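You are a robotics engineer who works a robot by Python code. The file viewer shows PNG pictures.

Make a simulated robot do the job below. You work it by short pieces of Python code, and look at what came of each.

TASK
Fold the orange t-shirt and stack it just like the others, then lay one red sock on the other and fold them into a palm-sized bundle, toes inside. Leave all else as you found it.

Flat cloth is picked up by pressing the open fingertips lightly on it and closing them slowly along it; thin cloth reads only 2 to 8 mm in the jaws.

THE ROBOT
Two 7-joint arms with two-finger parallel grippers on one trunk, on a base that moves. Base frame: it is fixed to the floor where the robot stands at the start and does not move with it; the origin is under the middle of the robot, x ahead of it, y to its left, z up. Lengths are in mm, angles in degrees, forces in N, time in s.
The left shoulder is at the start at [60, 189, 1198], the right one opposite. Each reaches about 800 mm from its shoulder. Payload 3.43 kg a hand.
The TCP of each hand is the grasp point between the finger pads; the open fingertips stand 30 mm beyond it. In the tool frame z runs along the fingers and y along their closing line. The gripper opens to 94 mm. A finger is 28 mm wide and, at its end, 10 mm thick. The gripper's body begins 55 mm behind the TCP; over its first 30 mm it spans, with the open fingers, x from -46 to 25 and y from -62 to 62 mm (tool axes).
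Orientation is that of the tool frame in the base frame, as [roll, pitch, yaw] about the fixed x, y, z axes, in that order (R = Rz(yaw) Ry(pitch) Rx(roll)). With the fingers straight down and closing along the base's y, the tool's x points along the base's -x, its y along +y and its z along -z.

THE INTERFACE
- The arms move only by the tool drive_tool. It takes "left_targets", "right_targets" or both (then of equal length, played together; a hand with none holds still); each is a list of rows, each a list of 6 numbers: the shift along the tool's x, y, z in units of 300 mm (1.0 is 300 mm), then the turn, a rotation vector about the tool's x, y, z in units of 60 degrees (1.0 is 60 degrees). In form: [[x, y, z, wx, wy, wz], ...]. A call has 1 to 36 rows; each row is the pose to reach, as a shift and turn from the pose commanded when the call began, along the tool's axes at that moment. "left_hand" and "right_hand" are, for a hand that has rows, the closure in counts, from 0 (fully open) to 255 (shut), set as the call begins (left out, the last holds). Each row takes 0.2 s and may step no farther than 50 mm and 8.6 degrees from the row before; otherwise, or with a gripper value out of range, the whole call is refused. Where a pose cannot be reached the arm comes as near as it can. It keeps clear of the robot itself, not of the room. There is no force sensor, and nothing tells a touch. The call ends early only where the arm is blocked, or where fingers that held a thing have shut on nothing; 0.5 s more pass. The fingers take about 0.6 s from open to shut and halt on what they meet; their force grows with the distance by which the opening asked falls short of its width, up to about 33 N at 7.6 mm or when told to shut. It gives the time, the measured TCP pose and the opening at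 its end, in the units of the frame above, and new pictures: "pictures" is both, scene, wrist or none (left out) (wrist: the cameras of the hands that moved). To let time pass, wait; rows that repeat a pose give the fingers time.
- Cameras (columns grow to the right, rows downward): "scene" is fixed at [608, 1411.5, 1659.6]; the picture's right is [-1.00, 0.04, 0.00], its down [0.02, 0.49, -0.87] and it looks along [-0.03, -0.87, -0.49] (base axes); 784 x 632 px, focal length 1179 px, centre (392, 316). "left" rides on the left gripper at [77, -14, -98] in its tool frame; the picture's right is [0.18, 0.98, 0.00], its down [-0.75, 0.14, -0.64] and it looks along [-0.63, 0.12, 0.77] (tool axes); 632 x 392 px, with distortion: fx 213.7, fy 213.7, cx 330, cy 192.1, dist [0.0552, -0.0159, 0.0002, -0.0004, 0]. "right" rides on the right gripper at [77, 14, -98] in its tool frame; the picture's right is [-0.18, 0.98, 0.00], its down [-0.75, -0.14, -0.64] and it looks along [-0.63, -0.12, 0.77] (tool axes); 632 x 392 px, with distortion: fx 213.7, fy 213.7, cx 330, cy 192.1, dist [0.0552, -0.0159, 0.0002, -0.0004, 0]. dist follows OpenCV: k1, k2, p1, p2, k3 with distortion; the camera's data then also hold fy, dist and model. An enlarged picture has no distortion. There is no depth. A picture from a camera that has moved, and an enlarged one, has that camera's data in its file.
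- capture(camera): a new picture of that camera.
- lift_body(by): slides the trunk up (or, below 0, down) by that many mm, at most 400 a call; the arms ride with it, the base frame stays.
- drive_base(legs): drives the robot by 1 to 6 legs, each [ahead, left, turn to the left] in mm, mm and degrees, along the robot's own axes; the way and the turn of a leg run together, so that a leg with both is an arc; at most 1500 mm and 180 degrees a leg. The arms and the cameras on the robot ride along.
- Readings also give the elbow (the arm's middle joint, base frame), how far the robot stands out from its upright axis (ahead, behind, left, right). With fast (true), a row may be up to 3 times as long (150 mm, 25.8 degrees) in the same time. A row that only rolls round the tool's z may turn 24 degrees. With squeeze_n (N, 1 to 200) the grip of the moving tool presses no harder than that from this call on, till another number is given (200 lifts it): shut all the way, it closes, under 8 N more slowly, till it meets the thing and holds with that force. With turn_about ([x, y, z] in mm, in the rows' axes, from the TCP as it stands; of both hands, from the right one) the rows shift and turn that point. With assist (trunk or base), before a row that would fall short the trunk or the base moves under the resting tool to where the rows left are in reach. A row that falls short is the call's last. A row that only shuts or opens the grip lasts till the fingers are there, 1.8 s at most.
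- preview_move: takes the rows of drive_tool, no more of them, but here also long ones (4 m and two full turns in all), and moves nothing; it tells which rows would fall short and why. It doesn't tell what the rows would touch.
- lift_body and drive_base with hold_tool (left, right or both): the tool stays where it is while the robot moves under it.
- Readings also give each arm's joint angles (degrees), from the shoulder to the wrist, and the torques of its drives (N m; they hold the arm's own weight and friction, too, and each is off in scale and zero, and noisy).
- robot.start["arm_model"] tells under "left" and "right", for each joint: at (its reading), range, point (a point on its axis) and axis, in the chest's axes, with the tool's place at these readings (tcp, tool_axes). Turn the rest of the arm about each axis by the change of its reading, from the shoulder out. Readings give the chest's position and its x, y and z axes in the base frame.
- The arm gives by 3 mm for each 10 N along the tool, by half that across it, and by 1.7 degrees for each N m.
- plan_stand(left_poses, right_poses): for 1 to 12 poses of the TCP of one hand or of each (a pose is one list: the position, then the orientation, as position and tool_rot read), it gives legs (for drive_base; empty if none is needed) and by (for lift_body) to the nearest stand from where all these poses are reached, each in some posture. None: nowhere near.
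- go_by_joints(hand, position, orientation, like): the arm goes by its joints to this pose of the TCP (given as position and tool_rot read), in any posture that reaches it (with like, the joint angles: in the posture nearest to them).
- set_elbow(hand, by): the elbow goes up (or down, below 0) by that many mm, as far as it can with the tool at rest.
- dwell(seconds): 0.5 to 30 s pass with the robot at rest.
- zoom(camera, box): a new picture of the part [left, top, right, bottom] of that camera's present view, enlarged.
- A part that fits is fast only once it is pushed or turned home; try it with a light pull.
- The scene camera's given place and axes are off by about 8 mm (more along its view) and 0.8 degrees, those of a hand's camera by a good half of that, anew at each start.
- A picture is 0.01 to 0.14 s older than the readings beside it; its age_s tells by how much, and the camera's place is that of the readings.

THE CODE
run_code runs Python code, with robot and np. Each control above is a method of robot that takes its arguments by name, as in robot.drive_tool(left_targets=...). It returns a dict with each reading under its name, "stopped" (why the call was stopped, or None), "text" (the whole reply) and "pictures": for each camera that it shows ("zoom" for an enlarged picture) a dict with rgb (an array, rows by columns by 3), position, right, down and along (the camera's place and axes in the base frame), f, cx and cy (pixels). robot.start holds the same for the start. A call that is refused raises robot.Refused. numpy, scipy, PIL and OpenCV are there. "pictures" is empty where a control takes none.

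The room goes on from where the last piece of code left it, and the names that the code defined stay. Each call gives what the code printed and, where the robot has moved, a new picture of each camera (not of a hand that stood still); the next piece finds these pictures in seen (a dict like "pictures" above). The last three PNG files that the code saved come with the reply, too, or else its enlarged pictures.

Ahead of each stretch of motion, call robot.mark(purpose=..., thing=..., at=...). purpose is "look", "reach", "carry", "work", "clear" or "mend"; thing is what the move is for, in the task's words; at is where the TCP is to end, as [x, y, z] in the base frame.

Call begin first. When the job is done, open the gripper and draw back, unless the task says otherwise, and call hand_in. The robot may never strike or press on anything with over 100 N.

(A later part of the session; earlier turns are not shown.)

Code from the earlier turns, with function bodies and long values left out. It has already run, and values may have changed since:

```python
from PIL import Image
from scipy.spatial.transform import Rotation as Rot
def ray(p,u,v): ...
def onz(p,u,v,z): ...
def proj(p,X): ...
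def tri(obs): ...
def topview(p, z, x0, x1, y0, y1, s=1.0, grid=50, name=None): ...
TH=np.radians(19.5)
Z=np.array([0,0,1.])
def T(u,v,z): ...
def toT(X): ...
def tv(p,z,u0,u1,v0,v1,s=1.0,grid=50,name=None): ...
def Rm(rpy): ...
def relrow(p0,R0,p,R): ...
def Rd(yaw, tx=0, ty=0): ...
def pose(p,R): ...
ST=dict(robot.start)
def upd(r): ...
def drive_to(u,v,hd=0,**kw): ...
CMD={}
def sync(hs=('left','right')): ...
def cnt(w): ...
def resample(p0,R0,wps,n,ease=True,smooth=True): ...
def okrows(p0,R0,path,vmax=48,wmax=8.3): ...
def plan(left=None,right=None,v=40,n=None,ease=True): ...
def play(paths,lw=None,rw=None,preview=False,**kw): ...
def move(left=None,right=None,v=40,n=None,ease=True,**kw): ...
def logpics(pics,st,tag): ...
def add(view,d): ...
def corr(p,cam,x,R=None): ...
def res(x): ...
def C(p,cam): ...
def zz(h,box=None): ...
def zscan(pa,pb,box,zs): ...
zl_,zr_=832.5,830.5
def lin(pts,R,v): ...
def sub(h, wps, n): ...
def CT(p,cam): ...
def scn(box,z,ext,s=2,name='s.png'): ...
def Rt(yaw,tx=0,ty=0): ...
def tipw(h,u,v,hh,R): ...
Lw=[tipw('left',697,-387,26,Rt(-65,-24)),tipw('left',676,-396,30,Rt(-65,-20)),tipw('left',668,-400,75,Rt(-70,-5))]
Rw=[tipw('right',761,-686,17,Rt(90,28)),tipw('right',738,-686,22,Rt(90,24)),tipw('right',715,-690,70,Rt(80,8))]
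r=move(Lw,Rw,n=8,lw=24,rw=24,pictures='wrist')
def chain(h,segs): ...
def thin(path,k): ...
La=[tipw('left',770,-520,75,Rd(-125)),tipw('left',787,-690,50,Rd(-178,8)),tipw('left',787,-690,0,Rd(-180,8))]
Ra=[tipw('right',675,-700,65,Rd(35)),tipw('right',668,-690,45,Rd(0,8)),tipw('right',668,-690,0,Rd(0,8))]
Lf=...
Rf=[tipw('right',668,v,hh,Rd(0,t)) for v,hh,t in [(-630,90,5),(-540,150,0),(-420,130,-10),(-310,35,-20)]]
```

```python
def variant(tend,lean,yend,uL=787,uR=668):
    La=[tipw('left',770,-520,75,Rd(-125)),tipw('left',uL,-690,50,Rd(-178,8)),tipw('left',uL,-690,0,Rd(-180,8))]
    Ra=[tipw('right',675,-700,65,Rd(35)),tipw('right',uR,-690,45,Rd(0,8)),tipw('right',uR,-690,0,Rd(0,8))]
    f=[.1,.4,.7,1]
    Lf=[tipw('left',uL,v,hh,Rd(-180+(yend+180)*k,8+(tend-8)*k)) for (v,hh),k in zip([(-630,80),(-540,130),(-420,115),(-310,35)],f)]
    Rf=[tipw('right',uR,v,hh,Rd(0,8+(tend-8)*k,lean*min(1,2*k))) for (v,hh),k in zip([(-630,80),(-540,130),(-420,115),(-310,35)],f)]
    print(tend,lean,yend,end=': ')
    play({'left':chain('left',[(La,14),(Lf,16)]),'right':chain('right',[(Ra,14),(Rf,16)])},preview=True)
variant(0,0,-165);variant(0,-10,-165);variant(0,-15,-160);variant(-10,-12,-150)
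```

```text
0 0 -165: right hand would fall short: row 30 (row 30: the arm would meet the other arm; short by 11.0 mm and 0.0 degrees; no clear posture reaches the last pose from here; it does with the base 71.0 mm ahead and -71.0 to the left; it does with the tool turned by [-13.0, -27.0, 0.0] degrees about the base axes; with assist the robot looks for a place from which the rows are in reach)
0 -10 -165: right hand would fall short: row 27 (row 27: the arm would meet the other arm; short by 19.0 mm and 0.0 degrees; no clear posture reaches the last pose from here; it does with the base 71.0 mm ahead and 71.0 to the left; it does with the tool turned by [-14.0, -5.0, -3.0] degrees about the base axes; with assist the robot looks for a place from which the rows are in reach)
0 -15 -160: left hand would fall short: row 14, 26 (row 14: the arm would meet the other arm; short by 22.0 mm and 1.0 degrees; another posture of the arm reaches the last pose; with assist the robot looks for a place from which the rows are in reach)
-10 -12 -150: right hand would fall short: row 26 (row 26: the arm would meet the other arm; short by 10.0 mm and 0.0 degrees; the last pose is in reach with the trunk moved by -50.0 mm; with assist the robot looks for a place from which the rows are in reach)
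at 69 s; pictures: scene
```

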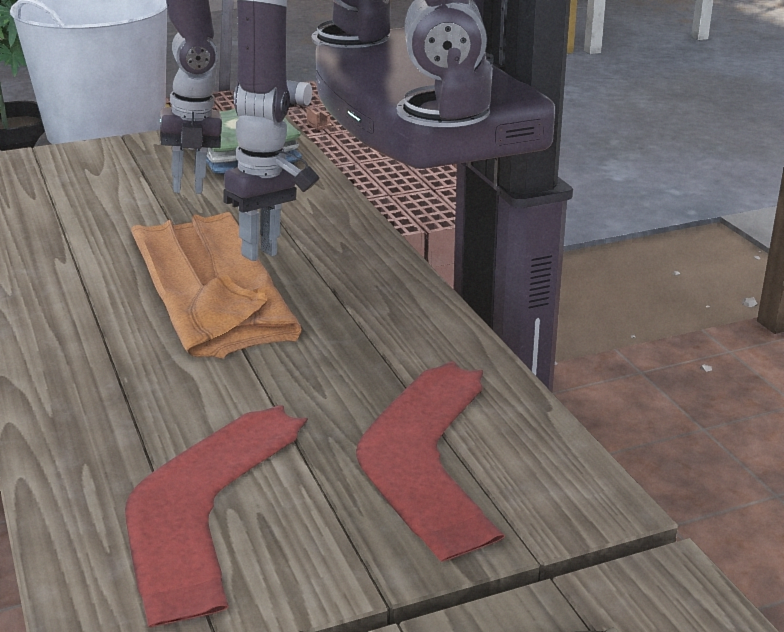

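```python
def variant(tend,lean,leanL,yend,uL=794,uR=660,l0=2,pv=True):
    La=[tipw('left',775,-520,75,Rd(-125)),tipw('left',uL,-690,50,Rd(-178,8,l0)),tipw('left',uL,-690,0,Rd(-180,8,l0))]
    Ra=[tipw('right',670,-700,65,Rd(35)),tipw('right',uR,-690,45,Rd(0,8,-l0)),tipw('right',uR,-690,0,Rd(0,8,-l0))]
    f=[.1,.4,.7,1];W=[(-630,80),(-540,130),(-420,115),(-310,35)]
    Lf=[tipw('left',uL,v,hh,Rd(-180+(yend+180)*k,8+(tend-8)*k,l0+(leanL-l0)*min(1,2*k))) for (v,hh),k in zip(W,f)]
    Rf=[tipw('right',uR,v,hh,Rd(0,8+(tend-8)*k,-l0+(lean+l0)*min(1,2*k))) for (v,hh),k in zip(W,f)]
    print(tend,lean,leanL,yend,end=': ')
    play({'left':chain('left',[(La,14),(Lf,16)]),'right':chain('right',[(Ra,14),(Rf,16)])},preview=True)
variant(0,-2,2,-165);variant(0,-5,8,-165);variant(0,-10,10,-165);variant(-8,-8,10,-155);variant(-10,-5,15,-155)
```

```text
0 -2 2 -165: left hand would fall short: row 12, 13, 14, 15 (row 12: joint 6 at its end (1 is at the shoulder); short by 14.0 mm and 8.0 degrees; another posture of the arm reaches the last pose; with assist the robot looks for a place from which the rows are in reach)
right hand would fall short: row 28 (row 28: the arm would meet the other arm; short by 20.0 mm and 0.0 degrees; no clear posture reaches the last pose from here; it does with the base 71.0 mm ahead and -71.0 to the left; it does with the tool turned by [-13.0, -27.0, -1.0] degrees about the base axes; with assist the robot looks for a place from which the rows are in reach)
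0 -5 8 -165: left hand would fall short: row 12, 13, 14, 15 (row 12: joint 6 at its end (1 is at the shoulder); short by 14.0 mm and 8.0 degrees; another posture of the arm reaches the last pose; with assist the robot looks for a place from which the rows are in reach)
right hand would fall short: row 27 (row 27: the arm would meet the other arm; short by 23.0 mm and 0.0 degrees; no clear posture reaches the last pose from here; it does with the base 71.0 mm ahead and 71.0 to the left; it does with the tool turned by [-13.0, -27.0, -2.0] degrees about the base axes; with assist the robot looks for a place from which the rows are in reach)
0 -10 10 -165: left hand would fall short: row 12, 13, 14, 15, 16 (row 12: joint 6 at its end (1 is at the shoulder); short by 14.0 mm and 8.0 degrees; another posture of the arm reaches the last pose; with assist the robot looks for a place from which the rows are in reach)
right hand would fall short: row 26 (row 26: the arm would meet the other arm; short by 14.0 mm and 0.0 degrees; no clear posture reaches the last pose from here; it does with the base 0.0 mm ahead and -100.0 to the left; it does with the tool turned by [-14.0, -5.0, -3.0] degrees about the base axes; with assist the robot looks for a place from which the rows are in reach)
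-8 -8 10 -155: left hand would fall short: row 12, 13, 14, 15 (row 12: joint 6 at its end (1 is at the shoulder); short by 14.0 mm and 8.0 degrees; another posture of the arm reaches the last pose; with assist the robot looks for a place from which the rows are in reach)
right hand would fall short: row 26, 28, 29, 30 (row 26: the arm would meet the other arm; short by 24.0 mm and 1.0 degrees; no clear posture reaches the last pose from here; it does with the base 71.0 mm ahead and 71.0 to the left; it does with the tool turned by [-14.0, -5.0, -2.0] degrees about the base axes; with assist the robot looks for a place from which the rows are in reach)
-10 -5 15 -155: left hand would fall short: row 12, 13, 14, 15, 16 (row 12: joint 6 at its end (1 is at the shoulder); short by 14.0 mm and 8.0 degrees; another posture of the arm reaches the last pose; with assist the robot looks for a place from which the rows are in reach)
right hand would fall short: row 26 (row 26: the arm would meet the other arm; short by 6.0 mm and 0.0 degrees; no clear posture reaches the last pose from here; it does with the base 71.0 mm ahead and 71.0 to the left and the trunk moved by 150.0; it does with the tool turned by [-14.0, -5.0, -1.0] degrees about the base axes; with assist the robot looks for a place from which the rows are in reach)
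at 69 s; pictures: scene
```

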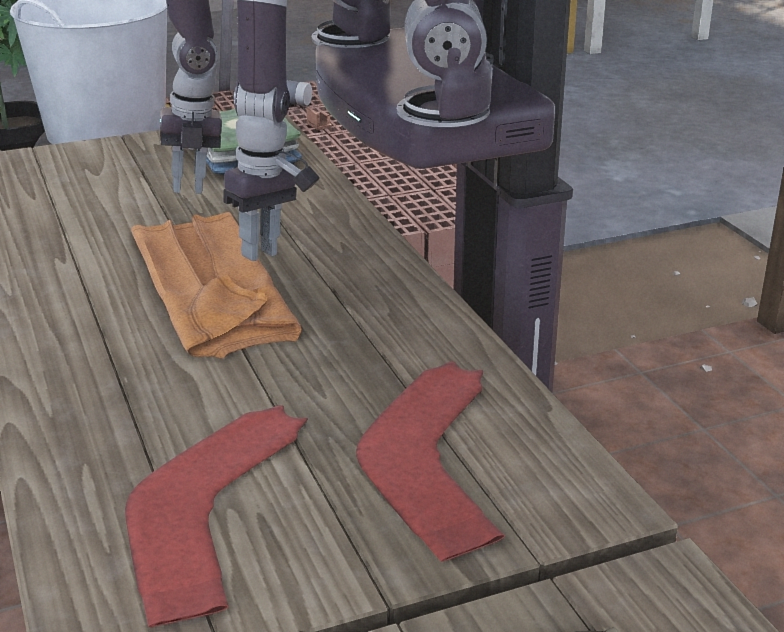

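```python
AM=robot.start['arm_model']
def rodr(a,t):
    K=np.array([[0,-a[2],a[1]],[a[2],0,-a[0]],[-a[1],a[0],0]]);return np.eye(3)+np.sin(t)*K+(1-np.cos(t))*K@K
MD={h:dict(q0=np.radians(AM[h]['at']),rg=np.radians(AM[h]['range']),pt=np.array(AM[h]['point']),ax=np.array([np.array(a)/np.linalg.norm(a) for a in AM[h]['axis']]),tcp=np.array(AM[h]['tcp']),Rt=Rot.from_matrix(np.array(AM[h]['tool_axes']).T).as_matrix()) for h in('left','right')}
def fk(h,q):
    m=MD[h];R=np.eye(3);t=np.zeros(3);pts=[];axs=[]
    for i in range(7):
        pts.append(R@m['pt'][i]+t);axs.append(R@m['ax'][i])
        Ri=rodr(m['ax'][i],q[i]-m['q0'][i]);t=t+R@(m['pt'][i]-Ri@m['pt'][i]);R=R@Ri
    return R@m['tcp']+t,R@m['Rt'],np.array(pts),np.array(axs)
def ik(h,q,p,R,it=25):
    m=MD[h];q=q.copy()
    for k in range(it):
        x,Q,pts,axs=fk(h,q)
        e=np.r_[p-x,200*Rot.from_matrix(R@Q.T).as_rotvec()]
        if np.linalg.norm(e)<.5: break
        J=np.vstack([np.cross(axs,x-pts).T,200*axs.T])
        lock=np.zeros(7,bool)
        for _ in range(2):
            Jm=J*~lock;dq=Jm.T@np.linalg.solve(Jm@Jm.T+30*np.eye(6),e)
            lock|=((q+dq<m['rg'][:,0])&(q<=m['rg'][:,0]+1e-3))|((q+dq>m['rg'][:,1])&(q>=m['rg'][:,1]-1e-3))
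        dq*=min(1,.3/np.abs(dq).max());q=np.clip(q+dq,m['rg'][:,0],m['rg'][:,1])
    return q,np.linalg.norm(e)
def segpts(P,n=6): return np.vstack([np.linspace(P[i],P[i+1],n) for i in range(len(P)-1)])
def evalstand(paths,u,v,hd,z=1195,q0=None):
    Rb=Rot.from_rotvec(Z*(TH+np.radians(hd))).as_matrix();o=T(u,v,z)
    q={h:np.radians(ST[h+'_joint angles']) if q0 is None else q0[h] for h in paths};out=[]
    for i in range(len(next(iter(paths.values())))):
        B={};es=[]
        for h in paths:
            p,R=paths[h][i];q[h],e=ik(h,q[h],Rb.T@(p-o),Rb.T@R,60 if i==0 else 15);es.append(e)
            x,Q,pts,_=fk(h,q[h]);B[h]=segpts(pts[[0,1,2,3,4,5,6]])
        d=np.linalg.norm(B['left'][:,None]-B['right'][None],axis=2).min() if len(paths)==2 else 999
        out.append((max(es),d,{h:np.degrees(q[h]).round() for h in q}))
    return out
def mk(tend=0,lean=0,leanL=0,yend=-170,uL=790,uR=664,vend=-310):
    Lg=tipw('left',uL,-690,0,Rd(-180,8));Rg=tipw('right',uR,-690,0,Rd(0,8))
    f=[.1,.4,.7,1];W=[(-630,80),(-540,125),(-420,110),(vend,35)]
    Lf=[tipw('left',uL,v,hh,Rd(-180+(yend+180)*k,8+(tend-8)*k,leanL*min(1,2*k))) for (v,hh),k in zip(W,f)]
    Rf=[tipw('right',uR,v,hh,Rd(0,8+(tend-8)*k,lean*min(1,2*k))) for (v,hh),k in zip(W,f)]
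    return {'left':[Lg]+resample(*Lg,Lf,8),'right':[Rg]+resample(*Rg,Rf,8)}
print(toT(ST['chest position']))
pa=mk(yend=-165)
for e,d,q in evalstand(pa,356,-511,0): print(round(e,1),round(d),q)
res_=[]
for u in (260,310,356,390):
  for v in (-560,-510,-450,-400):
    for hd in (0,-15,-30):
      for z in (1195,1295):
        o=evalstand(pa,u,v,hd,z);res_.append((round(min(x[1] for x in o)),round(max(x[0] for x in o),1),u,v,hd,z))
print(sorted([x for x in res_ if x[1]<1],reverse=True)[:25])
```

```text
[ 354.7 -511.2 1202.2]
0.4 80 {'left': array([ -47.,   94.,  -17.,   54.,   -7.,   55., -129.]), 'right': array([  5.,  53.,  20., 122., -29., -17.,  23.])}
0.2 77 {'left': array([ -45.,   85.,  -17.,   67.,   -7.,   50., -129.]), 'right': array([  0.,  48.,  17., 128., -31., -15.,  30.])}
0.4 74 {'left': array([ -42.,   74.,  -16.,   81.,   -7.,   46., -131.]), 'right': array([ -8.,  43.,  10., 135., -38., -12.,  45.])}
0.2 76 {'left': array([ -37.,   63.,  -15.,   96.,   -7.,   40., -133.]), 'right': array([-21.,  46., -11., 145., -67.,  -6.,  87.])}
3.0 86 {'left': array([ -29.,   56.,  -13.,  107.,   -7.,   32., -138.]), 'right': array([ -34.,   46.,  -13.,  140., -138.,   -6.,  172.])}
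23.8 105 {'left': array([ -19.,   53.,  -11.,  115.,   -6.,   24., -145.]), 'right': array([ -44.,   49.,   -9.,  131., -128.,   -5.,  172.])}
40.6 113 {'left': array([ -10.,   54.,  -10.,  117.,   -5.,   18., -154.]), 'right': array([ -50.,   63.,  -26.,  132., -122.,   -5.,  172.])}
51.2 110 {'left': array([  -3.,   58.,   -8.,  116.,   -3.,   14., -161.]), 'right': array([ -53.,   62.,   -9.,  117., -119.,   -4.,  172.])}
58.3 110 {'left': array([   2.,   62.,   -7.,  114.,    0.,   11., -167.]), 'right': array([ -56.,   76.,  -26.,  119., -116.,   -4.,  172.])}
[(94, np.float64(0.2), 310, -510, -15, 1195), (86, np.float64(0.5), 356, -450, -30, 1195), (84, np.float64(0.3), 310, -450, -30, 1195), (78, np.float64(0.5), 390, -450, -30, 1195), (71, np.float64(0.4), 390, -400, -30, 1195), (52, np.float64(0.4), 390, -510, -30, 1195), (38, np.float64(0.5), 390, -560, -30, 1195)]
at 69 s; pictures: none, as the robot has not moved
```

```python
import re,time
def emu(paths,u,v,hd,dz=0,lead=None):
    x,y,h=ST['robot x, y, heading']
    Rc=Rot.from_rotvec(Z*np.radians(h)).as_matrix();Rb=Rot.from_rotvec(Z*(TH+np.radians(hd))).as_matrix()
    M=Rc@Rb.T;o=T(u,v,dz);c=np.array([x,y,0.])
    a={}
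    for hh,pa in paths.items():
        pp=[(M@(p-o)+c,M@R) for p,R in pa]
        ld=resample(*CMD[hh],[(pp[0][0]+Z*40,pp[0][1])],lead or 6)
        a[hh+'_targets']=[[float(t) for t in relrow(*CMD[hh],p,R)] for p,R in ld+pp]
    return robot.preview_move(**a)['text']
def short(t): return ' | '.join(re.sub(r'; (no clear|another|the last|it does|with assist).*','',l).replace(' would fall short','').replace(' (1 is at the shoulder)','') for l in t.split('\n'))
def mk(tend=0,lean=0,leanL=0,yend=-170,uL=790,uR=664,vend=-310,t0=8,n=14):
    Lg=tipw('left',uL,-690,0,Rd(-180,t0));Rg=tipw('right',uR,-690,0,Rd(0,t0))
    f=[.3,.6,.8,1];W=[(-630,80),(-540,125),(-420,110),(vend,35)]
    Lf=[tipw('left',uL,v,hh,Rd(-180+(yend+180)*k,t0+(tend-t0)*k,leanL*k)) for (v,hh),k in zip(W,f)]
    Rf=[tipw('right',uR,v,hh,Rd(0,t0+(tend-t0)*k,lean*k)) for (v,hh),k in zip(W,f)]
    return {'left':[Lg]+resample(*Lg,Lf,n),'right':[Rg]+resample(*Rg,Rf,n)}
pa=mk(yend=-168)
t=time.time()
for st in [(353,-513,0),(310,-510,-15),(300,-540,-15),(280,-540,-15),(280,-520,-25),(310,-480,-25),(260,-560,-20),(250,-530,-30),(300,-580,0)]:
    print(st,short(emu(pa,*st)),round(time.time()-t))
```

```text
(353, -513, 0) left hand: row 10 (row 10: the arm would meet the other arm; short by 21.0 mm and 1.0 degrees 1
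(310, -510, -15) every row is in reach 1
(300, -540, -15) left hand: row 20, 21 (row 20: the arm would meet the other arm; short by 6.0 mm and 0.0 degrees 2
(280, -540, -15) left hand: row 20, 21 (row 20: the arm would meet the other arm; short by 7.0 mm and 0.0 degrees | right hand: row 21 (row 21: joint 6 at its end; short by 5.0 mm and 0.0 degrees 3
(280, -520, -25) left hand: row 20, 21 (row 20: the arm would meet the other arm; short by 7.0 mm and 0.0 degrees | right hand: row 21 (row 21: joint 6 at its end; short by 21.0 mm and 0.0 degrees 4
(310, -480, -25) every row is in reach 5
(260, -560, -20) left hand: row 19, 20, 21 (row 19: the arm would meet the other arm; short by 16.0 mm and 0.0 degrees | right hand: row 19, 20, 21 (row 19: joint 6 at its end; short by 32.0 mm and 0.0 degrees 6
(250, -530, -30) left hand: row 20, 21 (row 20: joint 7 at its end; short by 9.0 mm and 1.0 degrees | right hand: row 3, 4, 5, 6, 7, 8, 9, 10, 11, 12, 13, 14, 15, 16, 17, 18, 19, 20, 21 (row 3: the arm can't take that pose from this posture; short by 44.0 mm and 8.0 degrees 6
(300, -580, 0) left hand: row 7, 21 (row 7: the arm would meet the other arm; short by 31.0 mm and 0.0 degrees 7
at 69 s; pictures: scene
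```

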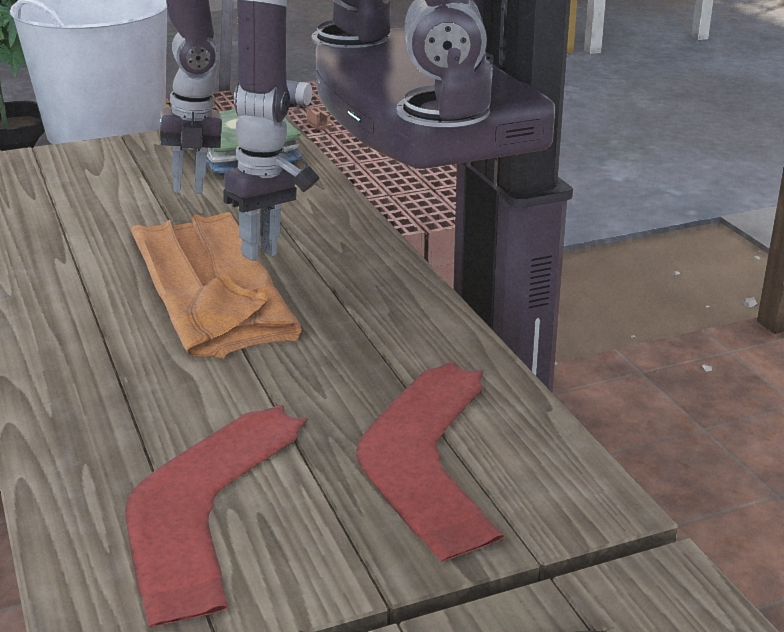

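```python
for st in [(315,-490,-20),(305,-490,-20),(325,-490,-20),(315,-500,-20),(315,-480,-20)]:
    print(st,short(emu(pa,*st)))
print('tilt end',short(emu(mk(tend=-10,yend=-165),315,-490,-20)))
def two(W,uL,uR,n):
    # W: (v,h,tilt,yawL)
    L=[tipw('left',uL,v,hh,Rd(y,t)) for v,hh,t,y in W];R_=[tipw('right',uR,v,hh,Rd(0,t)) for v,hh,t,y in W]
    return {'left':[L[0]]+resample(*L[0],L[1:],n),'right':[R_[0]]+resample(*R_[0],R_[1:],n)}
for t0 in (15,25,35):
    print('pick',t0,short(emu(two([(-470,0,t0,-180),(-440,100,t0/2,-180),(-400,200,0,-178),(-400,300,0,-178)],790,664,14),315,-490,-20)))
for st in [(150,-760,-45),(170,-740,-45),(150,-720,-50),(200,-720,-45),(180,-760,-35)]:
    print('lay',st,short(emu(two([(-1060,310,0,-180),(-1050,255,0,-180),(-980,200,-10,-180),(-900,80,-25,-180)],603,477,14),*st)))
```

```text
(315, -490, -20) every row is in reach
(305, -490, -20) every row is in reach
(325, -490, -20) every row is in reach
(315, -500, -20) every row is in reach
(315, -480, -20) every row is in reach
tilt end left hand: row 18, 19, 20, 21 (row 18: joint 3, 7 at its end; short by 15.0 mm and 1.0 degrees | right hand: row 18, 21 (row 18: the arm would meet the other arm; short by 13.0 mm and 0.0 degrees
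pick 15 right hand: row 20, 21 (row 20: joint 6 at its end; short by 10.0 mm and 0.0 degrees
pick 25 right hand: row 20, 21 (row 20: joint 6 at its end; short by 10.0 mm and 0.0 degrees
pick 35 right hand: row 20, 21 (row 20: joint 6 at its end; short by 10.0 mm and 0.0 degrees
lay (150, -760, -45) left hand: row 5, 6, 7, 8, 9, 18, 19, 20, 21 (row 5: joint 6 at its end; short by 23.0 mm and 4.0 degrees | right hand: row 2, 3, 4, 5, 6, 7, 8, 9, 10, 11, 12, 13, 14, 15 (row 2: the arm can't take that pose from this posture; short by 39.0 mm and 4.0 degrees
lay (170, -740, -45) left hand: row 5, 6, 7, 8, 9, 10, 19, 20, 21 (row 5: joint 6 at its end; short by 29.0 mm and 5.0 degrees | right hand: row 2, 3, 4, 5, 6, 7, 8, 9, 10, 11, 12, 13, 14, 15 (row 2: the arm can't take that pose from this posture; short by 37.0 mm and 4.0 degrees
lay (150, -720, -50) left hand: row 5, 6, 7, 8, 9, 10, 16, 19, 20, 21 (row 5: joint 3, 6 at its end; short by 34.0 mm and 5.0 degrees | right hand: row 2, 3, 4, 5, 6, 7, 8, 9, 10, 11, 12, 13, 14, 15 (row 2: the arm can't take that pose from this posture; short by 48.0 mm and 4.0 degrees
lay (200, -720, -45) left hand: row 5, 6, 7, 8, 9, 10, 19, 20, 21 (row 5: joint 6 at its end; short by 30.0 mm and 5.0 degrees | right hand: row 2, 3, 4, 5, 6, 7, 8, 9, 10, 11, 12, 13, 14 (row 2: the arm can't take that pose from this posture; short by 35.0 mm and 4.0 degrees
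lay (180, -760, -35) left hand: row 5, 6, 7, 8, 9, 10, 19, 20, 21 (row 5: joint 3, 6 at its end; short by 34.0 mm and 7.0 degrees | right hand: row 2, 3, 4, 5, 6, 7, 8, 9, 10, 11, 12, 13, 14 (row 2: the arm can't take that pose from this posture; short by 31.0 mm and 5.0 degrees
at 69 s; pictures: scene
```

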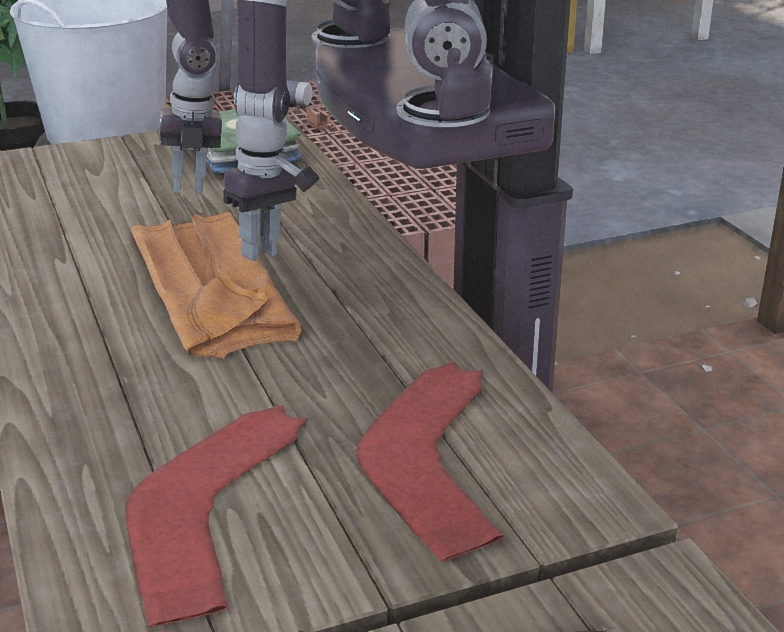

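```python
robot.mark(purpose='reach',thing='orange t-shirt',at=list(T(727,-690,880)))
r=drive_to(315,-490,-20);sync()
print(toT(ST['left_position']),toT(ST['right_position']))
La=[tipw('left',765,-560,70,Rd(-135)),tipw('left',788,-690,45,Rd(-180,8))]
Ra=[tipw('right',630,-750,65,Rd(28)),tipw('right',667,-690,45,Rd(0,8))]
paths=plan(La,Ra);play(paths,preview=True)
```

```text
base [ 317.  -488.1    0. ] -20.0 None
[ 647.5 -494.4  906.7] [ 590.3 -780.4  900.3]
right hand would fall short: row 7, 8, 9, 10, 11, 12, 13, 14 (row 7: the arm can't take that pose from this posture; short by 9.0 mm and 5.0 degrees; another posture of the arm reaches the last pose; with assist the robot looks for a place from which the rows are in reach)
at 71 s; pictures: scene, right, left
```

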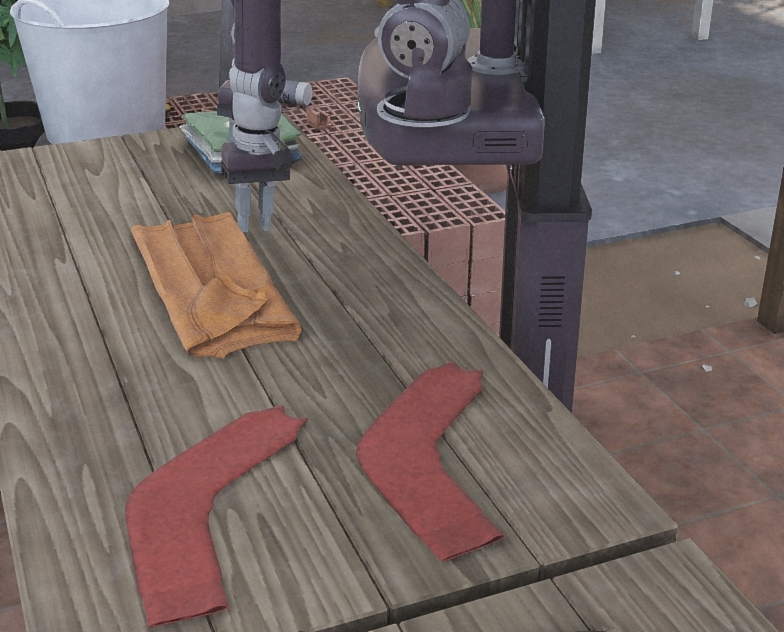

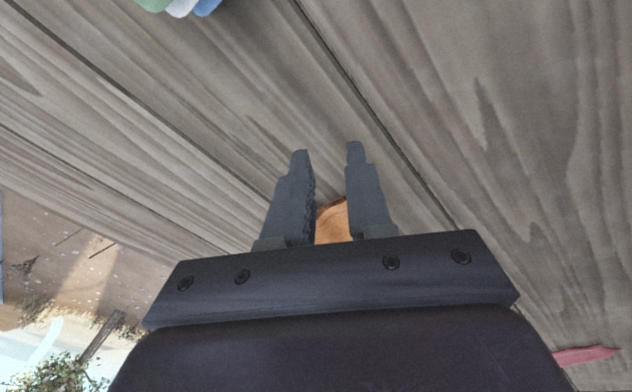

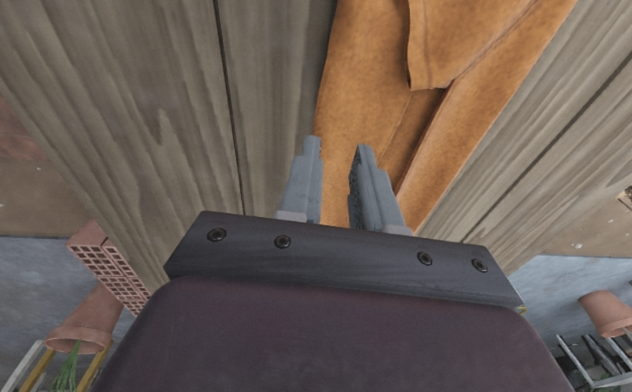

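```python
print(ST['right_joint angles'],ST['left_joint angles'])
pa=mk(yend=-168,n=12,uL=788,uR=667)
for name,Ra in dict(a=[tipw('right',640,-745,65,Rd(25)),tipw('right',667,-690,45,Rd(0,0))],b=[tipw('right',655,-750,65,Rd(25,0,-6)),tipw('right',667,-690,45,Rd(0,4,-3))],c=[tipw('right',650,-740,65,Rd(25,0,-4)),tipw('right',667,-690,45,Rd(0,8))]).items():
    paths=plan(La,Ra)
    for h in paths: paths[h]=paths[h]+resample(*paths[h][-1],[pa[h][0]],4)+pa[h][1:]
    print(name,len(paths['left']),end=' ');play(paths,preview=True)
    o=evalstand({'right':paths['right']},*toT(ST['chest position'])[:2],-20);print([tuple(x[2]['right'][4:]) for x in o][::3])
```

```text
[-2.7, 36.0, 25.4, 122.0, 8.5, -11.5, -85.3] [-20.3, 14.9, 54.3, 107.7, -104.6, 3.2, 54.4]
a 30 right hand would fall short: row 7, 8, 9, 10, 11, 12, 13, 14, 15, 16, 17, 18, 19, 20, 21, 22, 23, 24, 25, 26, 27, 28, 29, 30 (row 7: the arm can't take that pose from this posture; short by 10.0 mm and 6.0 degrees; another posture of the arm reaches the last pose; with assist the robot looks for a place from which the rows are in reach)
[(np.float64(12.0), np.float64(-9.0), np.float64(-85.0)), (np.float64(30.0), np.float64(-4.0), np.float64(-90.0)), (np.float64(131.0), np.float64(-2.0), np.float64(-172.0)), (np.float64(153.0), np.float64(-4.0), np.float64(-172.0)), (np.float64(164.0), np.float64(-4.0), np.float64(-172.0)), (np.float64(164.0), np.float64(-0.0), np.float64(-165.0)), (np.float64(49.0), np.float64(10.0), np.float64(-52.0)), (np.float64(18.0), np.float64(15.0), np.float64(-8.0)), (np.float64(4.0), np.float64(26.0), np.float64(27.0)), (np.float64(1.0), np.float64(36.0), np.float64(42.0))]
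b 30 every row is in reach
[(np.float64(10.0), np.float64(-9.0), np.float64(-83.0)), (np.float64(13.0), np.float64(-3.0), np.float64(-73.0)), (np.float64(21.0), np.float64(2.0), np.float64(-62.0)), (np.float64(28.0), np.float64(5.0), np.float64(-50.0)), (np.float64(35.0), np.float64(7.0), np.float64(-41.0)), (np.float64(41.0), np.float64(9.0), np.float64(-45.0)), (np.float64(39.0), np.float64(12.0), np.float64(-42.0)), (np.float64(17.0), np.float64(16.0), np.float64(-7.0)), (np.float64(4.0), np.float64(26.0), np.float64(27.0)), (np.float64(1.0), np.float64(36.0), np.float64(42.0))]
c 30 every row is in reach
[(np.float64(10.0), np.float64(-9.0), np.float64(-84.0)), (np.float64(20.0), np.float64(-3.0), np.float64(-79.0)), (np.float64(34.0), np.float64(0.0), np.float64(-73.0)), (np.float64(32.0), np.float64(7.0), np.float64(-52.0)), (np.float64(39.0), np.float64(11.0), np.float64(-47.0)), (np.float64(48.0), np.float64(11.0), np.float64(-53.0)), (np.float64(49.0), np.float64(10.0), np.float64(-52.0)), (np.float64(18.0), np.float64(15.0), np.float64(-8.0)), (np.float64(4.0), np.float64(26.0), np.float64(27.0)), (np.float64(1.0), np.float64(36.0), np.float64(42.0))]
at 71 s; pictures: scene
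```

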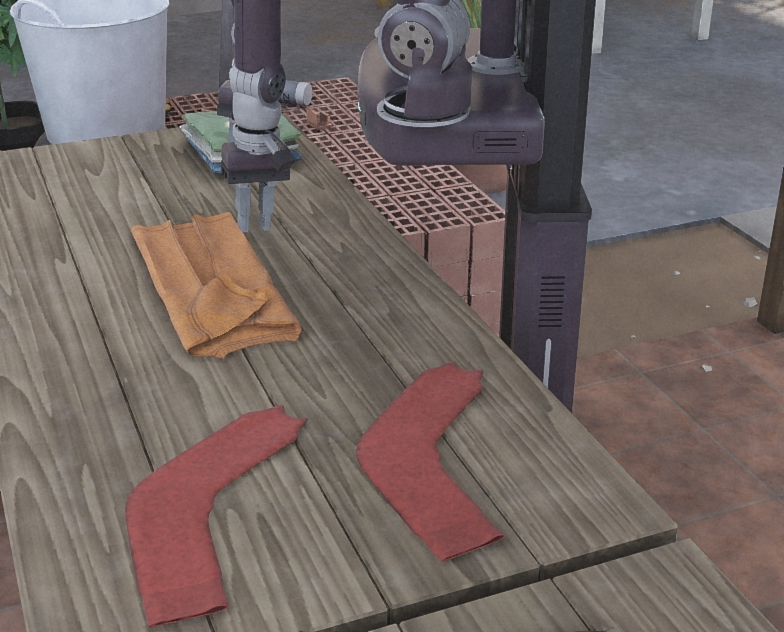

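```python
Ra=[tipw('right',650,-740,65,Rd(25,0,-4)),tipw('right',667,-690,45,Rd(0,8))]
r=move(La,Ra,lw=36,rw=36,pictures='wrist')
print(ST['right_joint angles'],ST['left_joint angles'])
tv(CT(r['pictures']['left'],'left'),803,600,900,-820,-540,s=2.5,name='a.png');tv(CT(r['pictures']['right'],'right'),803,560,860,-820,-540,s=2.5,name='b.png');
```

```text
left at [ 787.4 -694.2  877.7] err [-0.6  0.   0.5] rot err 0.2 w 36.5 tq [0.92, -14.88, -8.28, -2.88, -0.04, 0.12, 0.0]
right at [ 667.1 -693.5  875.6] err [0.1 0.6 0.4] rot err 0.2 w 36.5 tq [0.74, -13.1, -7.64, -1.99, -0.04, 0.32, 0.0]
[-14.5, 55.2, 5.4, 111.0, 40.9, 12.0, -45.9] [-28.4, 73.3, 1.9, 62.1, -7.4, 49.0, -126.5]
at 75 s; pictures: scene, right, left, a.png, b.png
```

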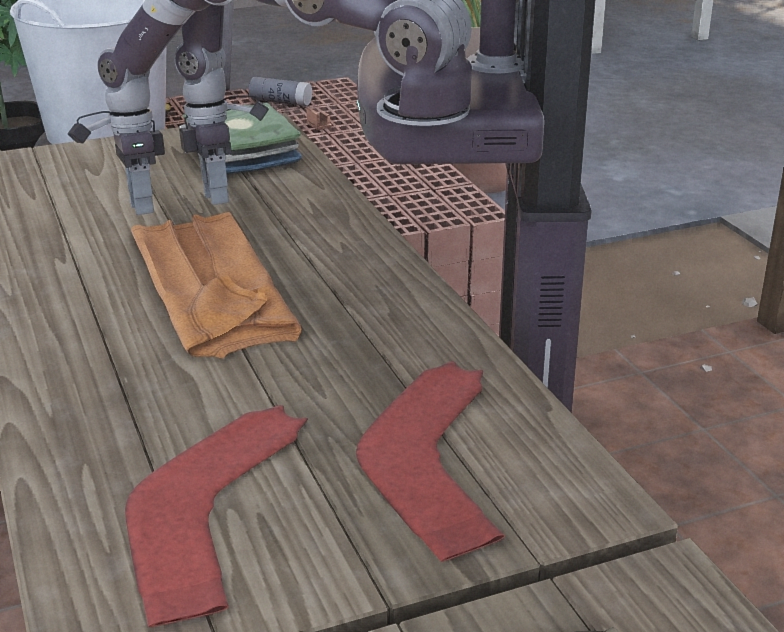

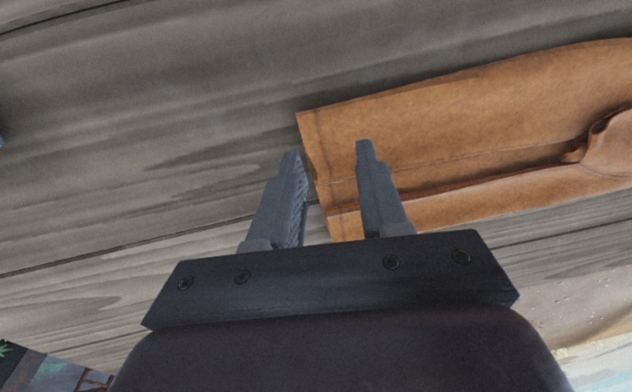

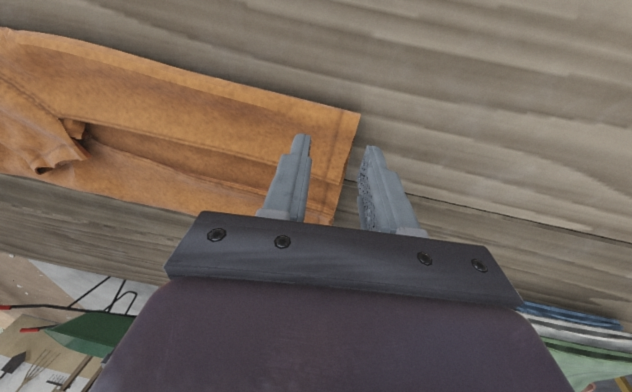

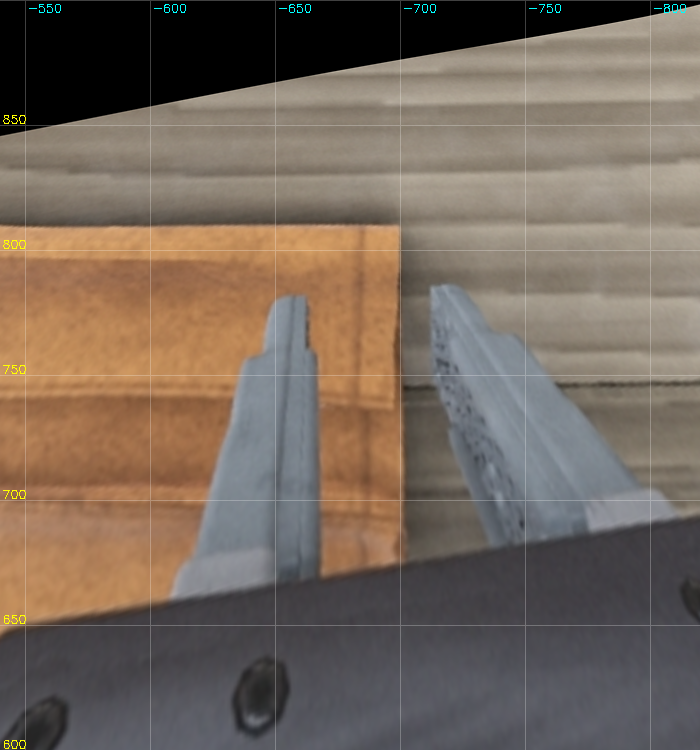

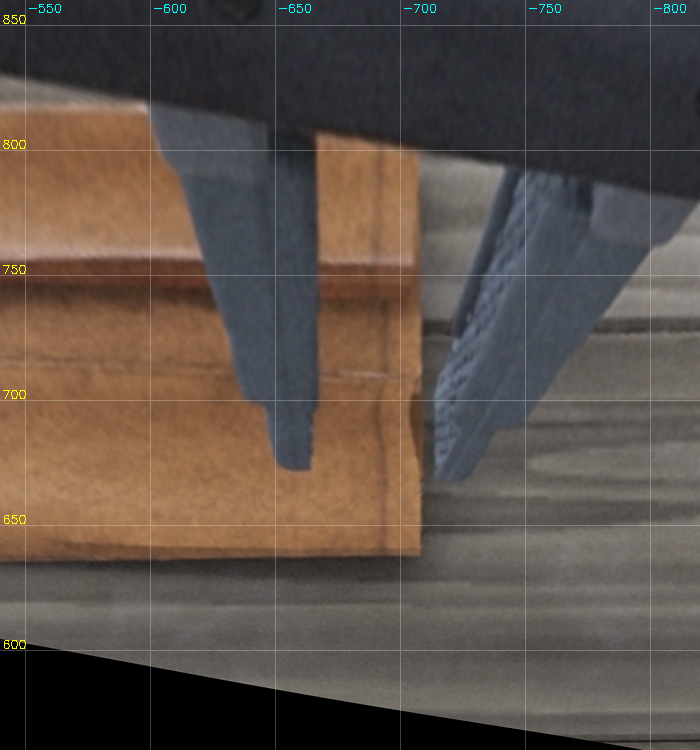

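```python
robot.mark(purpose='reach',thing='orange t-shirt',at=list(T(786,-686,zl_)))
r=move([tipw('left',786,-685.5,-0.6,Rd(-180,6.5))],[tipw('right',665,-691.5,-0.6,Rd(0,6.5))],v=16)
zz('left');zz('right');
```

```text
left at [ 785.5 -688.8  833.2] err [-0.5  0.1  1.5] rot err 0.1 w 36.5 tq [0.21, -13.92, -7.68, -2.61, -0.06, 0.09, -0.06]
right at [ 664.7 -695.1  831.3] err [-0.3 -0.2  1.6] rot err 0.2 w 36.5 tq [0.45, -11.67, -7.47, -1.42, -0.08, 0.31, -0.01]
at 76 s; pictures: scene, right, left, 202_zoom.png, 203_zoom.png
```

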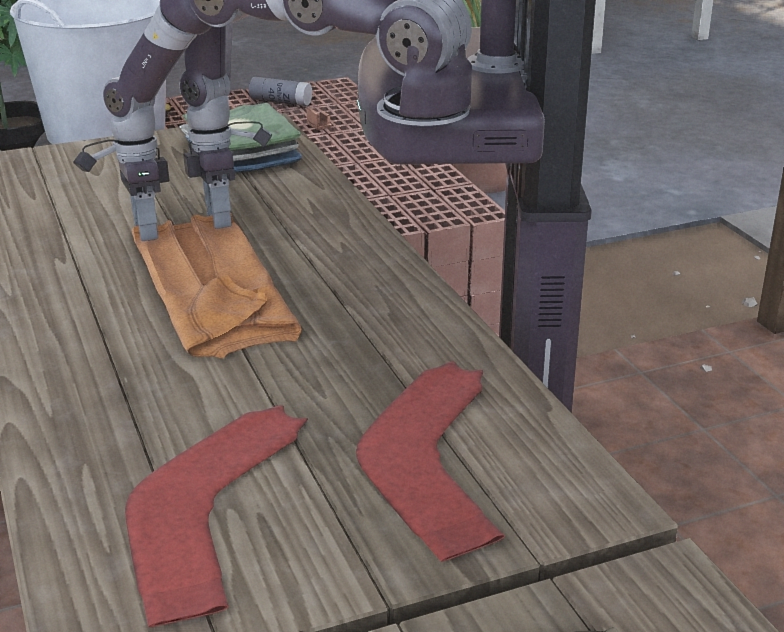

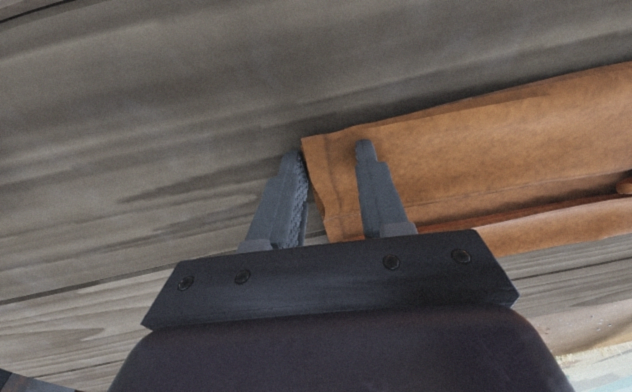

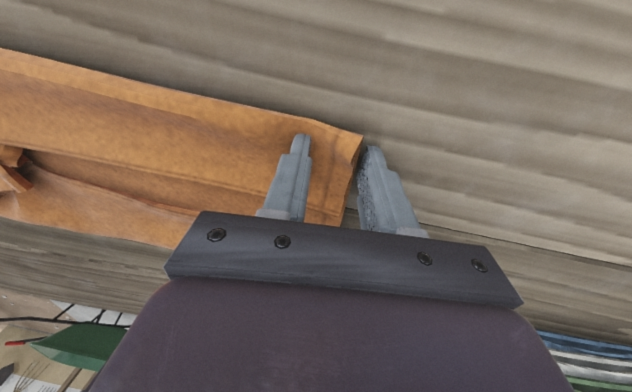

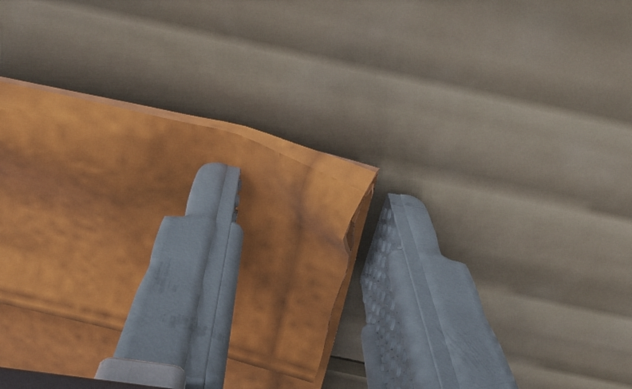

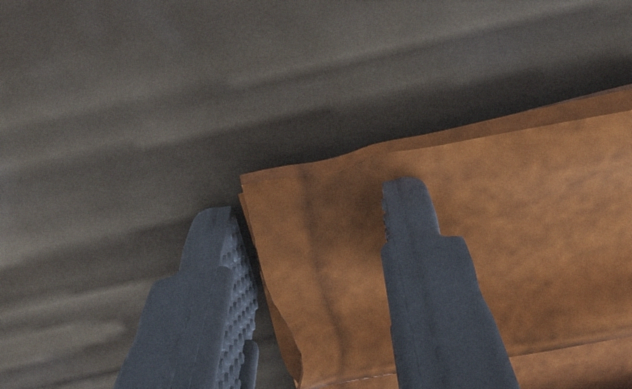

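```python
robot.mark(purpose='work',thing='orange t-shirt',at=list(T(786,-680,zl_)))
r=move([tipw('left',786,-681.5,-0.3,Rd(-180,8))],[tipw('right',665,-687.5,-0.3,Rd(0,8))],n=2,lw=20,rw=20,squeeze_n=7)
r=move([tipw('left',786,-677,0.3,Rd(-180,8))],[tipw('right',665,-683,0.3,Rd(0,8))],n=3,lw=0,rw=0,squeeze_n=7)
zz('left');zz('right');robot.zoom(camera='scene',box=[110,190,340,380]);
```

```text
left at [ 785.5 -686.2  833.3] err [-0.5 -0.5  1.4] rot err 0.0 w 24.0 tq [0.21, -13.96, -7.52, -2.26, -0.19, 0.22, -0.09]
right at [ 664.7 -691.4  830.7] err [-0.3  0.2  0.8] rot err 0.3 w 24.2 tq [-0.25, -11.71, -7.97, -1.7, -0.13, 0.32, 0.03]
left at [ 785.1 -680.9  834.3] err [-0.9  0.2  1.8] rot err 0.1 w 7.5 tq [0.66, -13.57, -6.96, -2.52, -0.11, -0.23, -0.09]
right at [ 665.1 -687.   831.5] err [0.1 0.1 1. ] rot err 0.1 w 7.2 tq [0.28, -11.58, -6.76, -1.07, -0.09, 0.27, 0.0]
at 78 s; pictures: scene, right, left, 207_zoom.png, 208_zoom.png, 209_zoom.png
```

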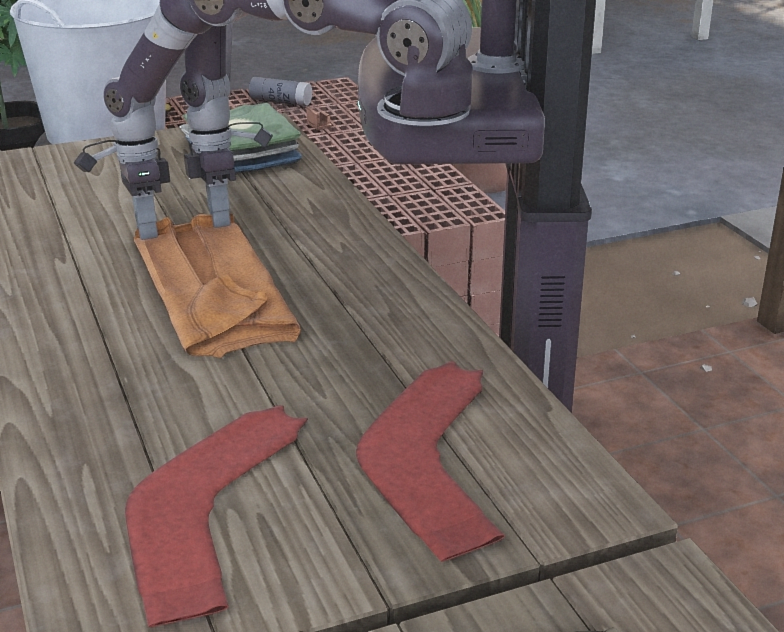

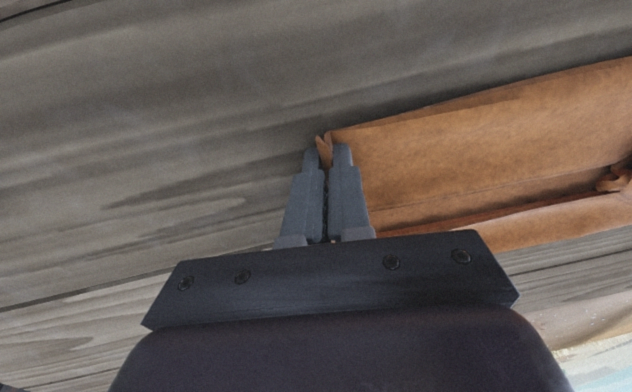

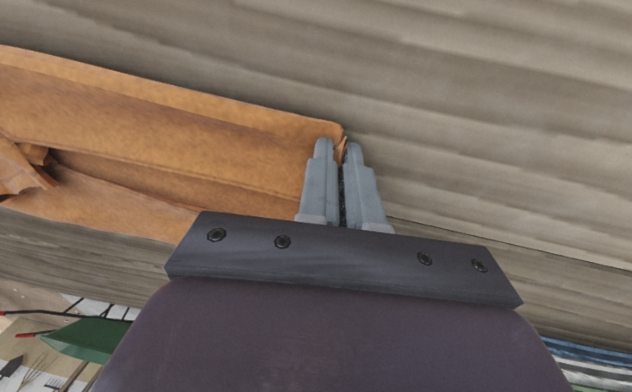

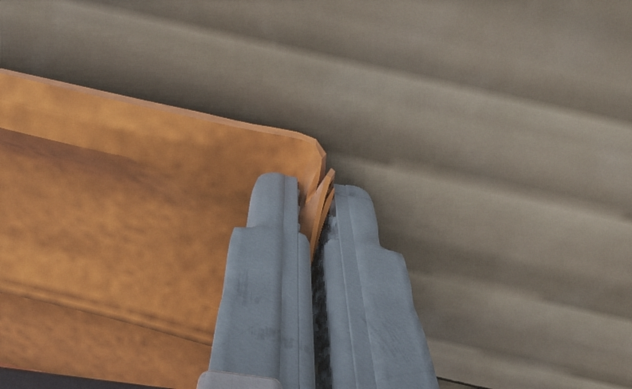

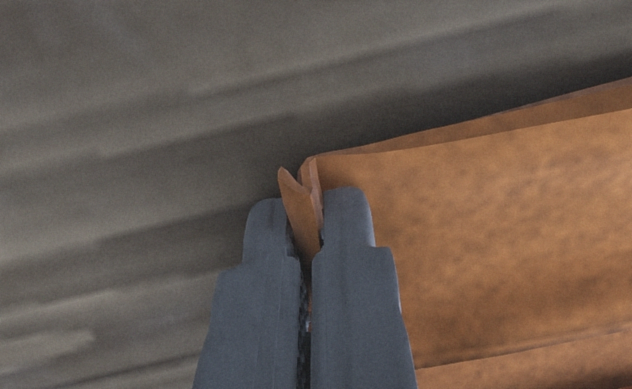

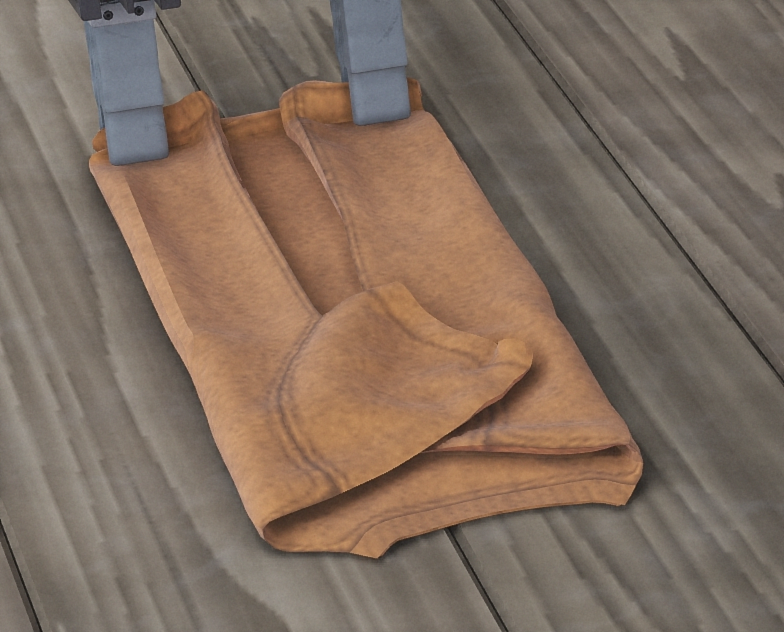

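```python
W=[(-640,62,6,-180),(-575,130,3,-180),(-490,163,0,-178),(-405,150,0,-175),(-345,98,0,-172),(-312,45,0,-170)]
Lw=[tipw('left',787,v+2,hh,Rd(y,t)) for v,hh,t,y in W];Rw=[tipw('right',665,v-3,hh,Rd(0,t)) for v,hh,t,y in W]
paths={'left':sub('left',Lw,22),'right':sub('right',Rw,22)}
print([okrows(*CMD[h],paths[h]) for h in paths]);play(paths,preview=True)
```

```text
[True, True]
every row is in reach
at 78 s; pictures: scene
```

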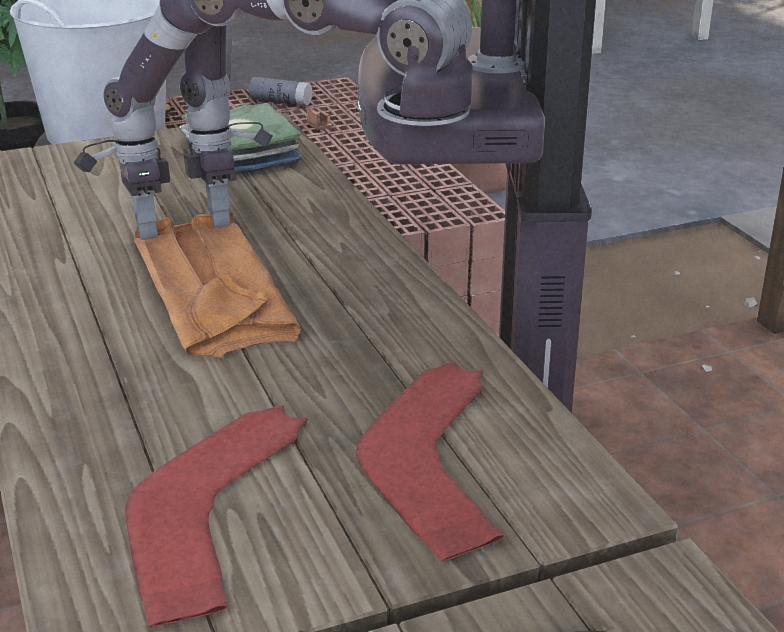

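```python
robot.mark(purpose='work',thing='orange t-shirt',at=list(Lw[-1][0]))
r=play(paths,lw=0,rw=0,squeeze_n=20,pictures='wrist')
Image.fromarray(robot.zoom(camera='scene',box=[110,200,340,390])['pictures']['zoom']['rgb']).save('z.png')
tv(CT(r['pictures']['left'],'left'),808,600,900,-540,-200,s=2,name='a.png');tv(CT(r['pictures']['right'],'right'),808,560,860,-540,-200,s=2,name='b.png');
```

```text
left at [ 786.2 -310.9  879. ] err [-0.8 -0.9  1.5] rot err 0.5 w 4.5 tq [0.83, -11.98, -6.2, -0.7, 0.0, -0.14, -0.06]
right at [ 664.8 -313.3  874.9] err [-0.2  1.7 -0.6] rot err 0.2 w 6.0 tq [-0.06, -16.34, -10.16, -3.65, -0.03, 0.2, -0.04]
at 84 s; pictures: scene, right, left, z.png, a.png, b.png
```

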